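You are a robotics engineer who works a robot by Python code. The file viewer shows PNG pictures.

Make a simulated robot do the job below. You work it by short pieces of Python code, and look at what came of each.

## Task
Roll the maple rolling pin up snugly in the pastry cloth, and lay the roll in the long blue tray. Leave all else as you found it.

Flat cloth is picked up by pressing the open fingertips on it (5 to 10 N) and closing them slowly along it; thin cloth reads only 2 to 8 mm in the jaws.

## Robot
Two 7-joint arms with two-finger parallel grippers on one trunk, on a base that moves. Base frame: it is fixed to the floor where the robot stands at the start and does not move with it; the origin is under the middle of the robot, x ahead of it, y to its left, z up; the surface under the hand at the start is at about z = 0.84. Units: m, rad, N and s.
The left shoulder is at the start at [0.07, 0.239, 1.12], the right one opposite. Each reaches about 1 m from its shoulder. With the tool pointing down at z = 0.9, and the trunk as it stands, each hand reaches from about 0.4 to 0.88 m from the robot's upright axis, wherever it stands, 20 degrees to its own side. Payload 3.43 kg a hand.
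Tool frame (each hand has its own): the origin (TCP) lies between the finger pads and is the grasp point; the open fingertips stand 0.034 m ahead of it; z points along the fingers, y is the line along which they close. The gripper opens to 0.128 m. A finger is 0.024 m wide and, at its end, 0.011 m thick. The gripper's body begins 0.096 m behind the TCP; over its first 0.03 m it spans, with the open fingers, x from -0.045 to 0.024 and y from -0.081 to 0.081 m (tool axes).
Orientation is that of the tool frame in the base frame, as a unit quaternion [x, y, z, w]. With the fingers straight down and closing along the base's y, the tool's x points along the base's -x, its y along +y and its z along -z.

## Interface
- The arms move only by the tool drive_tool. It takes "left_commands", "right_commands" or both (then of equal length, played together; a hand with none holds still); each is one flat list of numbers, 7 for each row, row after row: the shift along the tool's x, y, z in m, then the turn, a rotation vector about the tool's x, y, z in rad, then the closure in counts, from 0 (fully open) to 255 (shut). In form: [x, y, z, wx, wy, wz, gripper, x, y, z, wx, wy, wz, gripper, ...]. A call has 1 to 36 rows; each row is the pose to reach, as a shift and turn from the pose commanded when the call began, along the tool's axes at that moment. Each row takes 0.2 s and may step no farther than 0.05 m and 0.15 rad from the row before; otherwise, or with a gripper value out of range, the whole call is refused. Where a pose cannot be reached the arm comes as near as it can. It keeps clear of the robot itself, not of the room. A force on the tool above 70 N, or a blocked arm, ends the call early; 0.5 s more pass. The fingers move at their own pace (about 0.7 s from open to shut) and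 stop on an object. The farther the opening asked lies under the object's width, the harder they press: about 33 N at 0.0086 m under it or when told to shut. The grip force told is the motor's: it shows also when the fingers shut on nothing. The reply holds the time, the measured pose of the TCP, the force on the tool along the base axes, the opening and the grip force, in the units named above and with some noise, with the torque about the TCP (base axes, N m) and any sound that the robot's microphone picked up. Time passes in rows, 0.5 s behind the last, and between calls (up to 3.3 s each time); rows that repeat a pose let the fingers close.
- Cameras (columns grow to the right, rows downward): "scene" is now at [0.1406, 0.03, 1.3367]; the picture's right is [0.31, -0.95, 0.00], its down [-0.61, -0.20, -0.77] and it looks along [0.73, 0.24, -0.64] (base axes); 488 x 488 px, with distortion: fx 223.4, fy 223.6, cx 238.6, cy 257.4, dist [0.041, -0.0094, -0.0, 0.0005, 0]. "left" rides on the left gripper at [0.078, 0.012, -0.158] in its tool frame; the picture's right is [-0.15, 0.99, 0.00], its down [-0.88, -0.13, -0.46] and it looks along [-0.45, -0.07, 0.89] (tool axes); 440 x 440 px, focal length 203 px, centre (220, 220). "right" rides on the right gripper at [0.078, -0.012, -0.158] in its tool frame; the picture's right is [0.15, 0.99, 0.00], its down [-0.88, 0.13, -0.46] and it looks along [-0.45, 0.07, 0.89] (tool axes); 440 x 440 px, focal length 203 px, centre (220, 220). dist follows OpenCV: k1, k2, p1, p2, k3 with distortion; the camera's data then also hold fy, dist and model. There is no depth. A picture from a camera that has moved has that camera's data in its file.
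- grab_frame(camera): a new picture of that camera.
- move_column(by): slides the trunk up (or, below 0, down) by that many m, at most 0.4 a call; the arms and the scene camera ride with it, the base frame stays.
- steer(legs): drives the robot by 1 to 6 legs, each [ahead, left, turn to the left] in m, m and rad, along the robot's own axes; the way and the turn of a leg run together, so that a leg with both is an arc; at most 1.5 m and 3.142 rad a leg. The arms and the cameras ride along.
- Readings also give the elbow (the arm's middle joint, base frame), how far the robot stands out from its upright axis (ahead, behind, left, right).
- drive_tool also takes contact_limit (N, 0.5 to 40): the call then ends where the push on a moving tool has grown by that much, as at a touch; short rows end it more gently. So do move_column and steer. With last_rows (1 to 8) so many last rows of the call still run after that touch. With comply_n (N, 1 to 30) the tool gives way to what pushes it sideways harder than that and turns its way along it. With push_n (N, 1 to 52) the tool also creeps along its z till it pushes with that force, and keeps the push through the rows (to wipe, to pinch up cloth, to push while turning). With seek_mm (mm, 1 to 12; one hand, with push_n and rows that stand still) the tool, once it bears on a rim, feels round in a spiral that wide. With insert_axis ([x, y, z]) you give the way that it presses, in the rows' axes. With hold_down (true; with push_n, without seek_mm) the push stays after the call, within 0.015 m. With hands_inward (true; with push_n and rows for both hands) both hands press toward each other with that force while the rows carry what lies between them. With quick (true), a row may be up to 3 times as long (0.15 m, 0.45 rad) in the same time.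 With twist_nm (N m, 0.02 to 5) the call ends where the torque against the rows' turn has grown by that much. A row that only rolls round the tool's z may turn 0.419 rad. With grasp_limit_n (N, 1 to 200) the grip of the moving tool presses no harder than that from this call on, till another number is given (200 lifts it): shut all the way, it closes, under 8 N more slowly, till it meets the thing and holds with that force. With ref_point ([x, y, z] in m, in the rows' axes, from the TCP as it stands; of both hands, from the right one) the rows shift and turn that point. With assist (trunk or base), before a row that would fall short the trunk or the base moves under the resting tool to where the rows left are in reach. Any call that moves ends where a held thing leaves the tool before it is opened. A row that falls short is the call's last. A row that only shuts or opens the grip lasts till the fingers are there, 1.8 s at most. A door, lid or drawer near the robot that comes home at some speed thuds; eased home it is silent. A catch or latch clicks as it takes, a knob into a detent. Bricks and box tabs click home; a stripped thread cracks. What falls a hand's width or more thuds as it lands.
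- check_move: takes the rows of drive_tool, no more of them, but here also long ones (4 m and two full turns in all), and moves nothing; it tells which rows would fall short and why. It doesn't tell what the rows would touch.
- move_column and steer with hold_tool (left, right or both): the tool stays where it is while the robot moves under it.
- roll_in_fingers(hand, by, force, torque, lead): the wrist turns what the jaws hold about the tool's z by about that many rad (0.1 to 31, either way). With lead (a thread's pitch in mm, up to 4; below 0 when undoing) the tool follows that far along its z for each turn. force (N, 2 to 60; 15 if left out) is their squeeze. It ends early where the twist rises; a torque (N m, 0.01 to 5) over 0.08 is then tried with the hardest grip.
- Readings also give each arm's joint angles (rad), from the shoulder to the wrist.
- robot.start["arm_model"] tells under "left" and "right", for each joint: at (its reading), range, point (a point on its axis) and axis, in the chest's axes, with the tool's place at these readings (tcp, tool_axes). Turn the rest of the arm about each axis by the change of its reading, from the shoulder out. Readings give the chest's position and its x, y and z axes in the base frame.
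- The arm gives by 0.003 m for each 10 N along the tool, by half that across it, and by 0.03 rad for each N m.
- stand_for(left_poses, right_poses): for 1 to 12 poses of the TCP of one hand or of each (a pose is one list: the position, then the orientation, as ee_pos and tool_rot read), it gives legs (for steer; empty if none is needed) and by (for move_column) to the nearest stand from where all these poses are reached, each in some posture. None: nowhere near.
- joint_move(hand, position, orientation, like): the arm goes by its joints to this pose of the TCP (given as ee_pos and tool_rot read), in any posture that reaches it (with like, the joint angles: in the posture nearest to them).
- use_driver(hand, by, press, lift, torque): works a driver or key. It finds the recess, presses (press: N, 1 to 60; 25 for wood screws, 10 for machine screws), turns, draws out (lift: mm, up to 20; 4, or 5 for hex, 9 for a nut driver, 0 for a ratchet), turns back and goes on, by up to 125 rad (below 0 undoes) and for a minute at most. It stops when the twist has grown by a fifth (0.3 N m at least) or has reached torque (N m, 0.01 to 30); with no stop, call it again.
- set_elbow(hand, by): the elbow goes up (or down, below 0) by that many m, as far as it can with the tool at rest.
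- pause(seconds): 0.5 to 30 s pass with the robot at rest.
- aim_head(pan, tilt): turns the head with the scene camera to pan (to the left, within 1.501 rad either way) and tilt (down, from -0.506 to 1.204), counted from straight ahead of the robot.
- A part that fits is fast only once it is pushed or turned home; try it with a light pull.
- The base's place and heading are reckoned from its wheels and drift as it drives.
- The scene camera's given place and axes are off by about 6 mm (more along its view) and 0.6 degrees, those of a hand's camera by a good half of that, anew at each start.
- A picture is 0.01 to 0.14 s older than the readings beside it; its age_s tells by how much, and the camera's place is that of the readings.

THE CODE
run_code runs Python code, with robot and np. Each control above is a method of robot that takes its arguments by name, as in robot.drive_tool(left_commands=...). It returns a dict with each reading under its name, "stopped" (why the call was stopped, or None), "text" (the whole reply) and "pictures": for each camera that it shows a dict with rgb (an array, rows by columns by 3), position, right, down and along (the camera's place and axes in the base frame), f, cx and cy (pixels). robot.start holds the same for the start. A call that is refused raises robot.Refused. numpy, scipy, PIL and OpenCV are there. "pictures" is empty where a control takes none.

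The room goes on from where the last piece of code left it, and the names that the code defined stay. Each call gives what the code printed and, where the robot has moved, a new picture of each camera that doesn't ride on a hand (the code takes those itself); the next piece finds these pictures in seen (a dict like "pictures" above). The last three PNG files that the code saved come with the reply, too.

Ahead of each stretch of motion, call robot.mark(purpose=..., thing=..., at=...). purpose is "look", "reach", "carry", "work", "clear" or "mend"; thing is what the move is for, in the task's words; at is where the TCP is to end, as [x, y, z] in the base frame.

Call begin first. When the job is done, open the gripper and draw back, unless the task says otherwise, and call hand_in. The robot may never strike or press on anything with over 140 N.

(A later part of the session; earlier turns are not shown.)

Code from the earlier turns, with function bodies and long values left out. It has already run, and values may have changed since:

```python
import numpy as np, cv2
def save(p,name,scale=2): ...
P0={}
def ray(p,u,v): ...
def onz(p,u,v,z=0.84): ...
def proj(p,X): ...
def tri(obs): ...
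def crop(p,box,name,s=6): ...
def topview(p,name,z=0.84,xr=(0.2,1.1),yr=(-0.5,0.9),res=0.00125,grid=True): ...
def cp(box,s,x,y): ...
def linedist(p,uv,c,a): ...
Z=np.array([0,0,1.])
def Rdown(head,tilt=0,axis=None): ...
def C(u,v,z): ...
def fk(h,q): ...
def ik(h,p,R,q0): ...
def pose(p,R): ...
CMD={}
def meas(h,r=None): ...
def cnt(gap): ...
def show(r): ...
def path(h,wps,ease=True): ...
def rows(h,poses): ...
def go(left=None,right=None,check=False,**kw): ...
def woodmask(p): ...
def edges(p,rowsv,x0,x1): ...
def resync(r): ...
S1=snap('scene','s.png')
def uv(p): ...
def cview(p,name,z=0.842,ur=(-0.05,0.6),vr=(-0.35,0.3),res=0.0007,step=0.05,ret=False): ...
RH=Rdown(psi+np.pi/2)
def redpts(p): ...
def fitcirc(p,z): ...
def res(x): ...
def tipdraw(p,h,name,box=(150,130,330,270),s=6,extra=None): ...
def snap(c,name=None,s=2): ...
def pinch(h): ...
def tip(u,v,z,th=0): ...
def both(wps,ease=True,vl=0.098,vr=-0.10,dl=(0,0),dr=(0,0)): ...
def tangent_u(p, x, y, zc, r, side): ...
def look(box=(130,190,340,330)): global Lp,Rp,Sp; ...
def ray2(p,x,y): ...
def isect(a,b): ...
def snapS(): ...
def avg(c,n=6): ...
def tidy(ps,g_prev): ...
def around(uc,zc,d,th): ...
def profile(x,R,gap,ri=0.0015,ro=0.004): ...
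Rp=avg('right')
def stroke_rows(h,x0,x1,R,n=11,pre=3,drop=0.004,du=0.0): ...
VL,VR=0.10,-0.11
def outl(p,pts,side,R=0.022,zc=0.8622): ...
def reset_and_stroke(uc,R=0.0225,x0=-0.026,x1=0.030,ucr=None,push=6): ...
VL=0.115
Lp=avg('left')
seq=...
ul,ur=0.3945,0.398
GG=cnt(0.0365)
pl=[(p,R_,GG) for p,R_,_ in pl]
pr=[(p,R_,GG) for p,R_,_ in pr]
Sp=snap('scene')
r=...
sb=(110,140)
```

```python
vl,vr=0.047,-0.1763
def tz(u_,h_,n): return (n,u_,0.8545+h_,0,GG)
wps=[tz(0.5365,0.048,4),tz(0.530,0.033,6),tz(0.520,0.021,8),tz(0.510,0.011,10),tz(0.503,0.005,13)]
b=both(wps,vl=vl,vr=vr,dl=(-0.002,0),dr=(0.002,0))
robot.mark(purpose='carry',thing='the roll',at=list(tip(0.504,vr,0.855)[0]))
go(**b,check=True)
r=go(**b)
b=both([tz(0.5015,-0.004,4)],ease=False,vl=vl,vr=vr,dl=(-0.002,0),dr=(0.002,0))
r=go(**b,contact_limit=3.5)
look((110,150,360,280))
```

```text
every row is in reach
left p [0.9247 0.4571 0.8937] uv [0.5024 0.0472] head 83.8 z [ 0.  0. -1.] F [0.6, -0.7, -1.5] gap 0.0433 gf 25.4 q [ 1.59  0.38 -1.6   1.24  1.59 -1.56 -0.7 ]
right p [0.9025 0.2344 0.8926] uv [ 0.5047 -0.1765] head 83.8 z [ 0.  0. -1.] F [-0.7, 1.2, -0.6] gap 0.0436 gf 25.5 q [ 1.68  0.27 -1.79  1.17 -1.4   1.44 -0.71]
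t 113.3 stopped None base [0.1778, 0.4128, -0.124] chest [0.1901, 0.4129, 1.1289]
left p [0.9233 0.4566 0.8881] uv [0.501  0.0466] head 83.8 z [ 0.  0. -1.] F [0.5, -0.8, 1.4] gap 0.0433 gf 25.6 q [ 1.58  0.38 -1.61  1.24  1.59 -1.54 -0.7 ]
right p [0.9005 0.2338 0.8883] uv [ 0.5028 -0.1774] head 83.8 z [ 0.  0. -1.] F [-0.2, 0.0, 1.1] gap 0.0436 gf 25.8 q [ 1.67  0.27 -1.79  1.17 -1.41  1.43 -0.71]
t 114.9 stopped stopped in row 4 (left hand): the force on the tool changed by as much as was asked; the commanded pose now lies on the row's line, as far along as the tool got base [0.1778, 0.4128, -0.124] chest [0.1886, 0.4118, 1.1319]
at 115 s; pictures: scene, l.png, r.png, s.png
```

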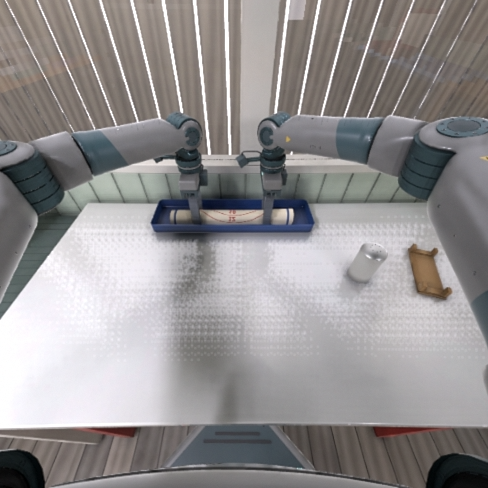

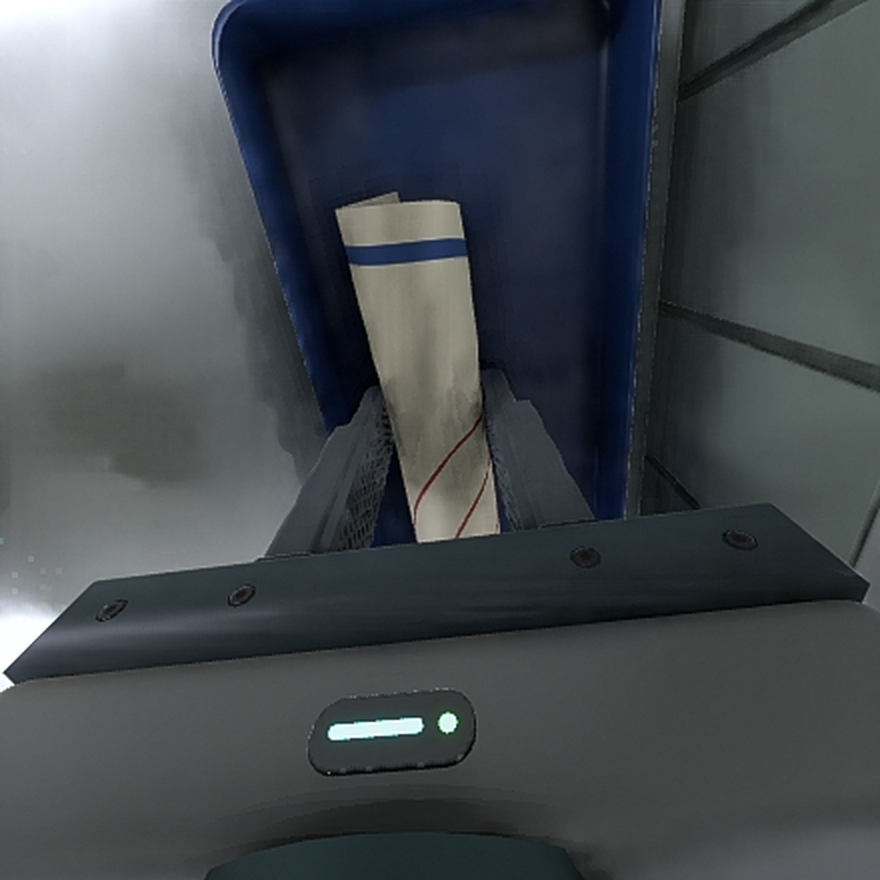

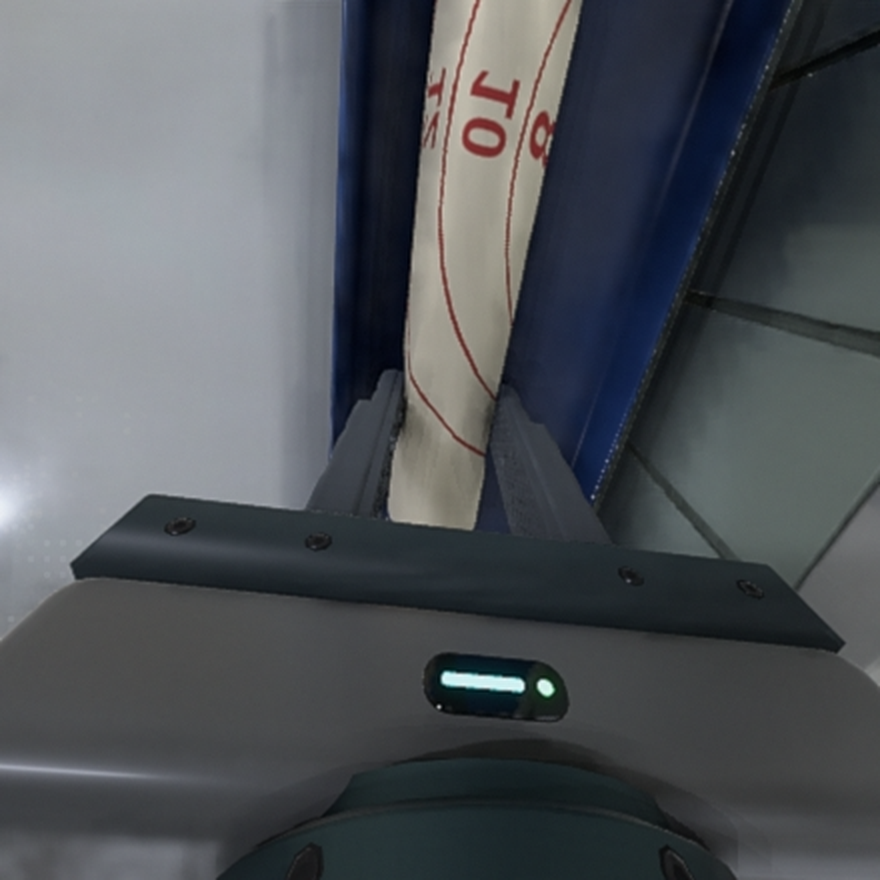

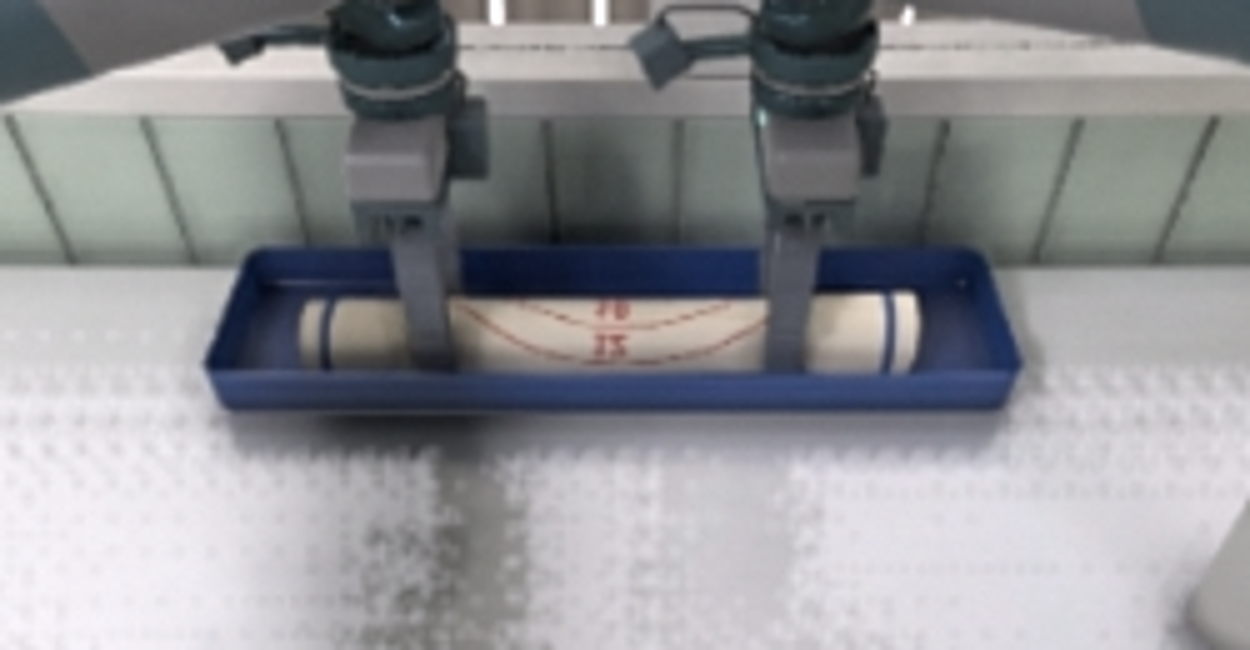

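```python
GO=cnt(0.058)
b={}
for h in ('left','right'):
    p0,R0,_=CMD[h]
    b[h]=[(p0+0.0005*Z,R0,cnt(0.047)),(p0+0.001*Z,R0,GO),(p0+0.001*Z,R0,GO)]+[(p0+z_*Z,R0,GO) for z_ in (0.005,0.015,0.03,0.044,0.052)]
robot.mark(purpose='clear',thing='the roll',at=list(b['right'][-1][0]))
r=go(**b)
look((110,150,360,280))
```

```text
left p [0.9214 0.4565 0.9421] uv [0.4992 0.0463] head 83.8 z [-0.003  0.    -1.   ] F [0.3, 0.9, 0.0] gap 0.0576 gf 0.1 q [ 1.64  0.38 -1.57  1.23  1.62 -1.62 -0.7 ]
right p [0.8997 0.2343 0.9399] uv [ 0.502 -0.177] head 84.0 z [-0.001 -0.001 -1.   ] F [0.9, -0.3, 0.3] gap 0.0576 gf 0.0 q [ 1.74  0.28 -1.76  1.16 -1.37  1.5  -0.72]
t 117.4 stopped None base [0.1778, 0.4128, -0.124] chest [0.1886, 0.4119, 1.132]
at 117 s; pictures: scene, l.png, r.png, s.png
```

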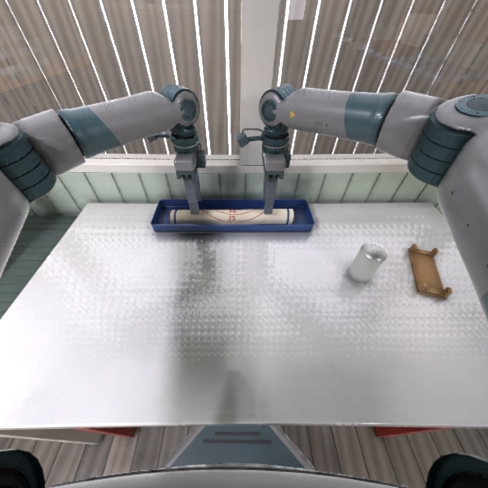

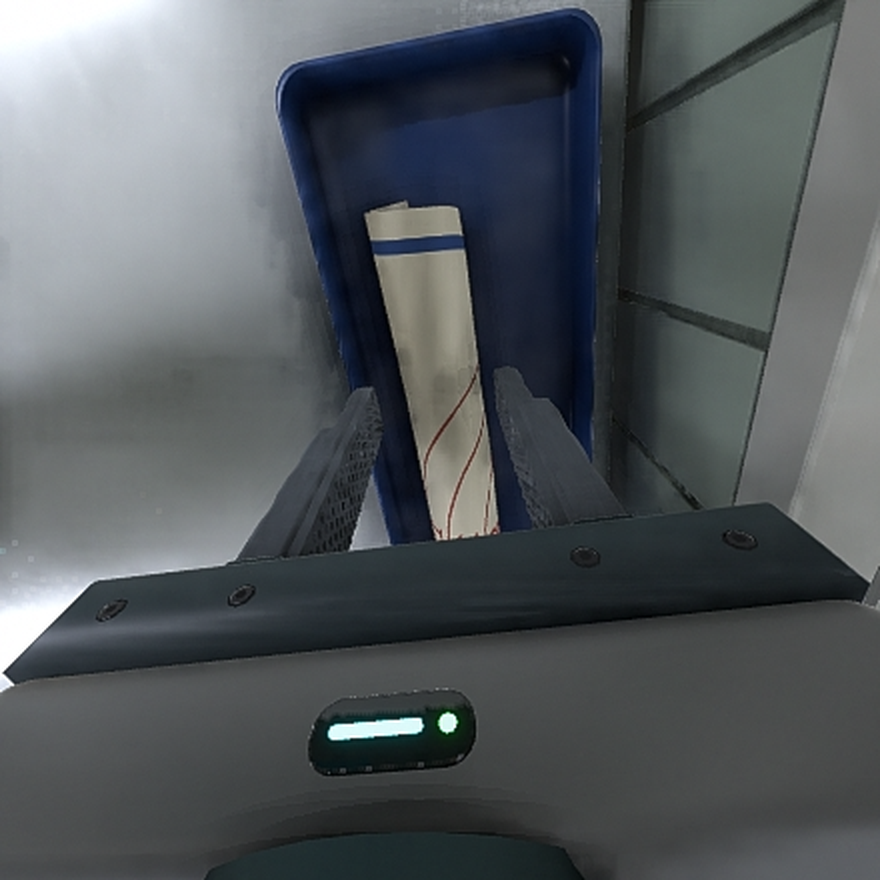

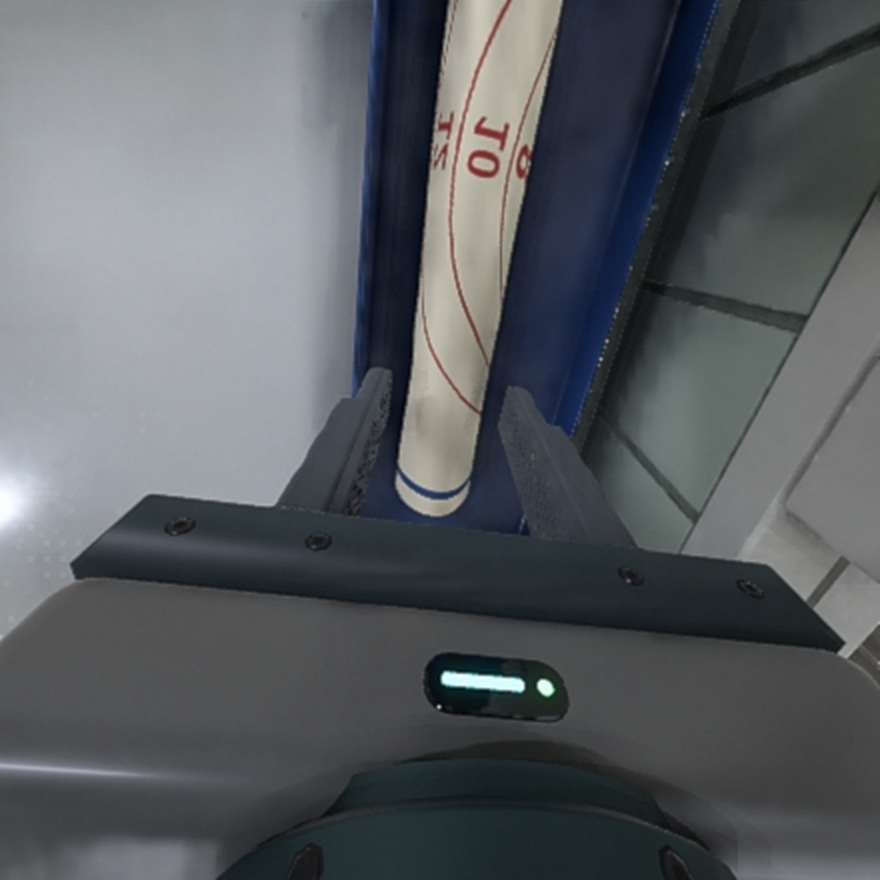

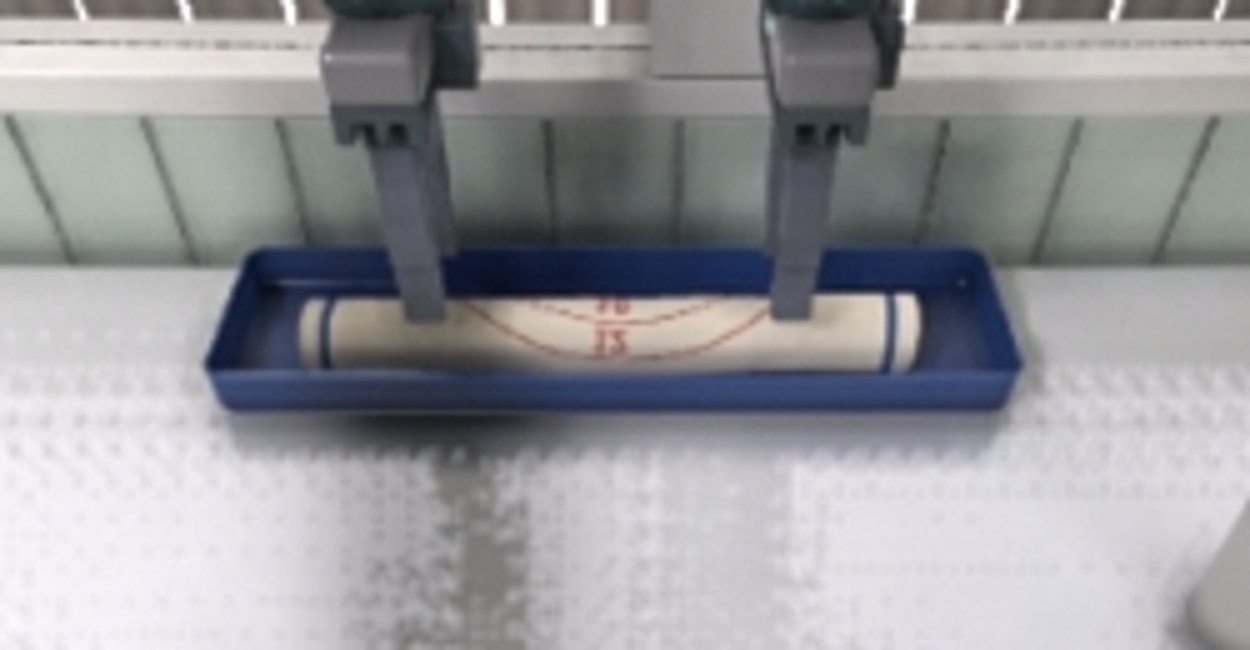

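```python
zc_=0.866
bk=outl(Rp,[(446,20),(426,200),(410,370),(398,470)],-1,0.0,zc_); fr=outl(Rp,[(560,20),(521,200),(488,370),(473,470)],1,0.0,zc_)
print('R widths',[round(f_[0]-b_[0],4) for f_,b_ in zip(fr,bk)],[b_[1] for b_ in bk])
bk=outl(Lp,[(365,215),(390,330),(420,460),(433,535)],-1,0.0,zc_); fr=outl(Lp,[(458,210),(475,330),(491,460),(499,530)],1,0.0,zc_)
print('L widths',[round(f_[0]-b_[0],4) for f_,b_ in zip(fr,bk)],[b_[1] for b_ in bk])
b=dict(left=path('left',[(3,C(0.485,0.05,0.985),RH,GO),(10,C(0.34,0.10,1.04),RH,0)]),right=path('right',[(3,C(0.487,-0.18,0.985),RH,GO),(10,C(0.34,-0.23,1.04),RH,0)]))
robot.mark(purpose='clear',thing='the roll',at=list(b['right'][-1][0]))
r=go(**b)
Sp=avg('scene'); crop(Sp,(130,170,470,320),'s.png',4); Lp=snap('left','l.png'); Rp=snap('right','r.png')
print('shaker',np.round(onz(Sp,360,274,0.84),3),'was',np.round(onz(P0['scene'],292,283,0.84),3))
print('rest',np.round(onz(Sp,428,272,0.85),3),'was',np.round(onz(S1,428,236,0.85),3))
```

```text
R widths [0.0478, 0.0468, 0.0461, 0.0502] [-0.0199, -0.0884, -0.1794, -0.2524]
L widths [0.0468, 0.0479, 0.0468, 0.0485] [0.1366, 0.0767, -0.0126, -0.0789]
left p [0.7694 0.5297 1.0414] uv [0.34   0.1024] head 83.5 z [-0.    -0.003 -1.   ] F [0.0, -0.1, -0.1] gap 0.1277 gf 0.1 q [ 1.8   0.68 -1.48  1.86  1.8  -1.74 -0.36]
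right p [0.7329 0.2014 1.0388] uv [ 0.3398 -0.228 ] head 83.4 z [-0.003 -0.003 -1.   ] F [0.1, -0.3, 0.4] gap 0.1279 gf 0.1 q [ 1.94  0.58 -1.69  1.82 -1.26  1.58 -0.36]
t 119.9 stopped None base [0.1778, 0.4128, -0.124] chest [0.1881, 0.4119, 1.1344]
shaker [0.648 0.021 0.84 ] was [0.644 0.021 0.84 ]
rest [ 0.627 -0.151  0.85 ] was [ 0.62  -0.146  0.85 ]
at 120 s; pictures: scene, s.png, l.png, r.png
```

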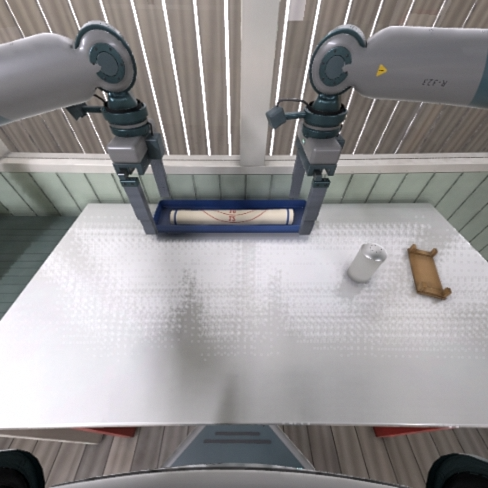

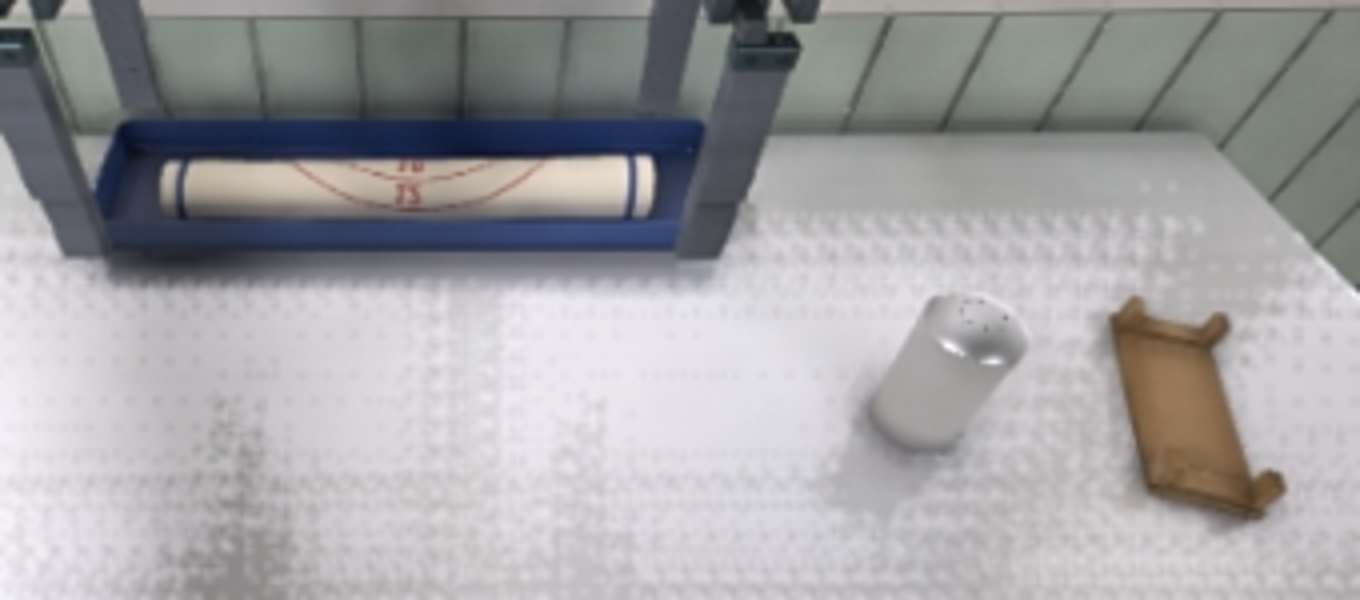

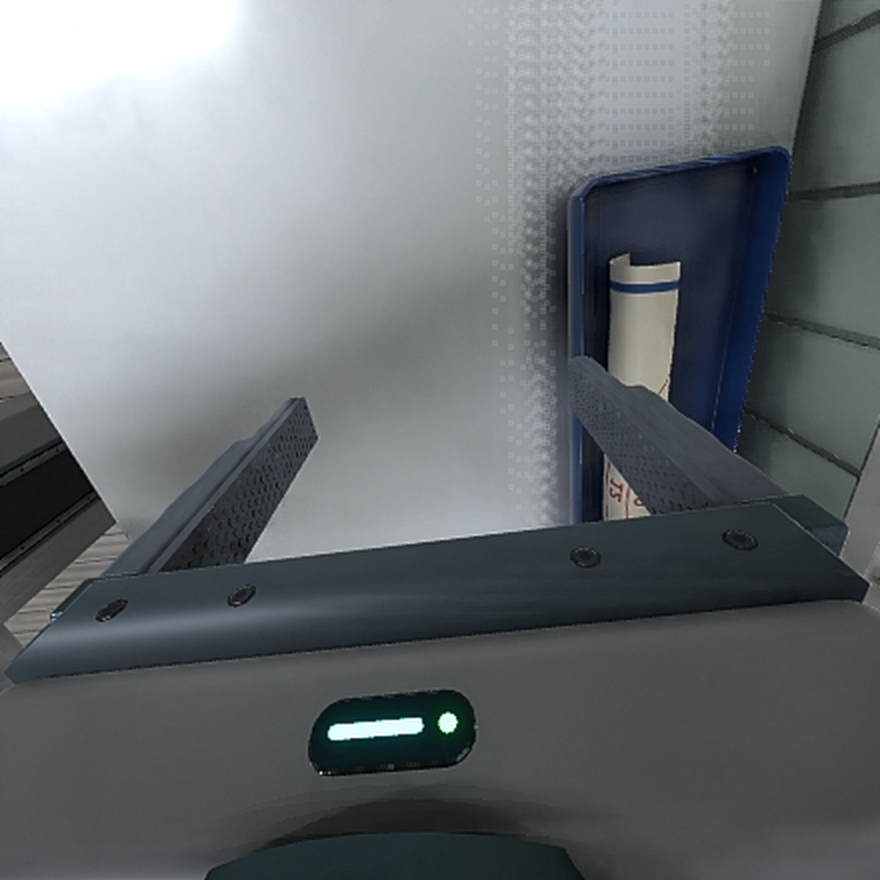

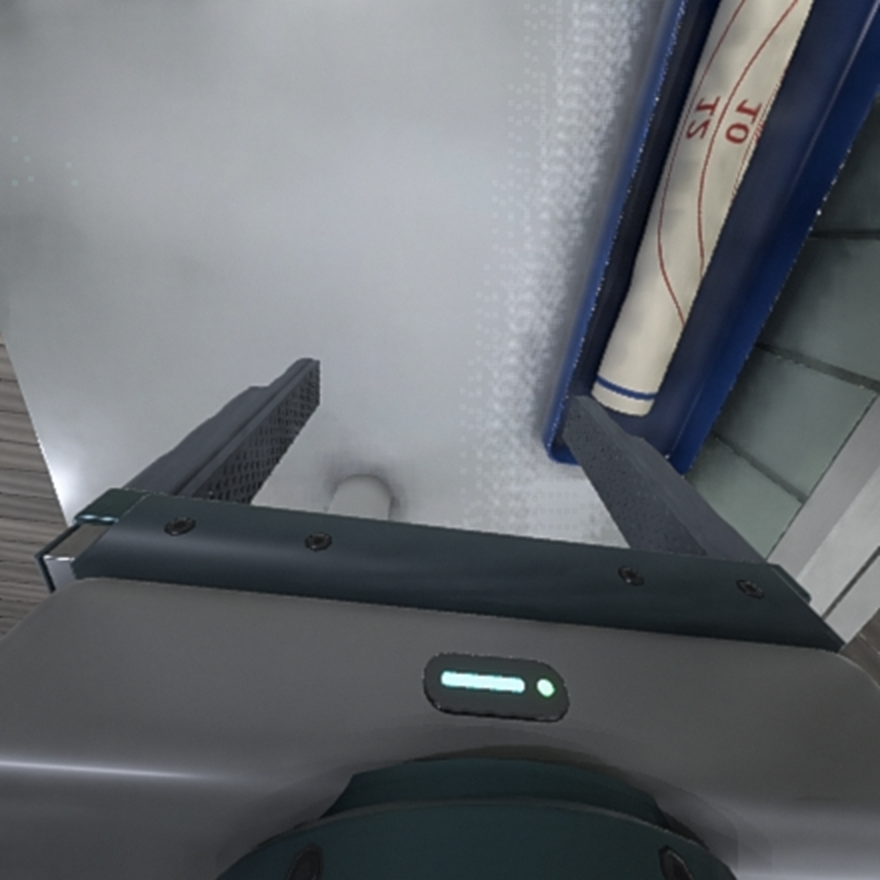

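Request:
hand_in()

```text
Handed in.
```

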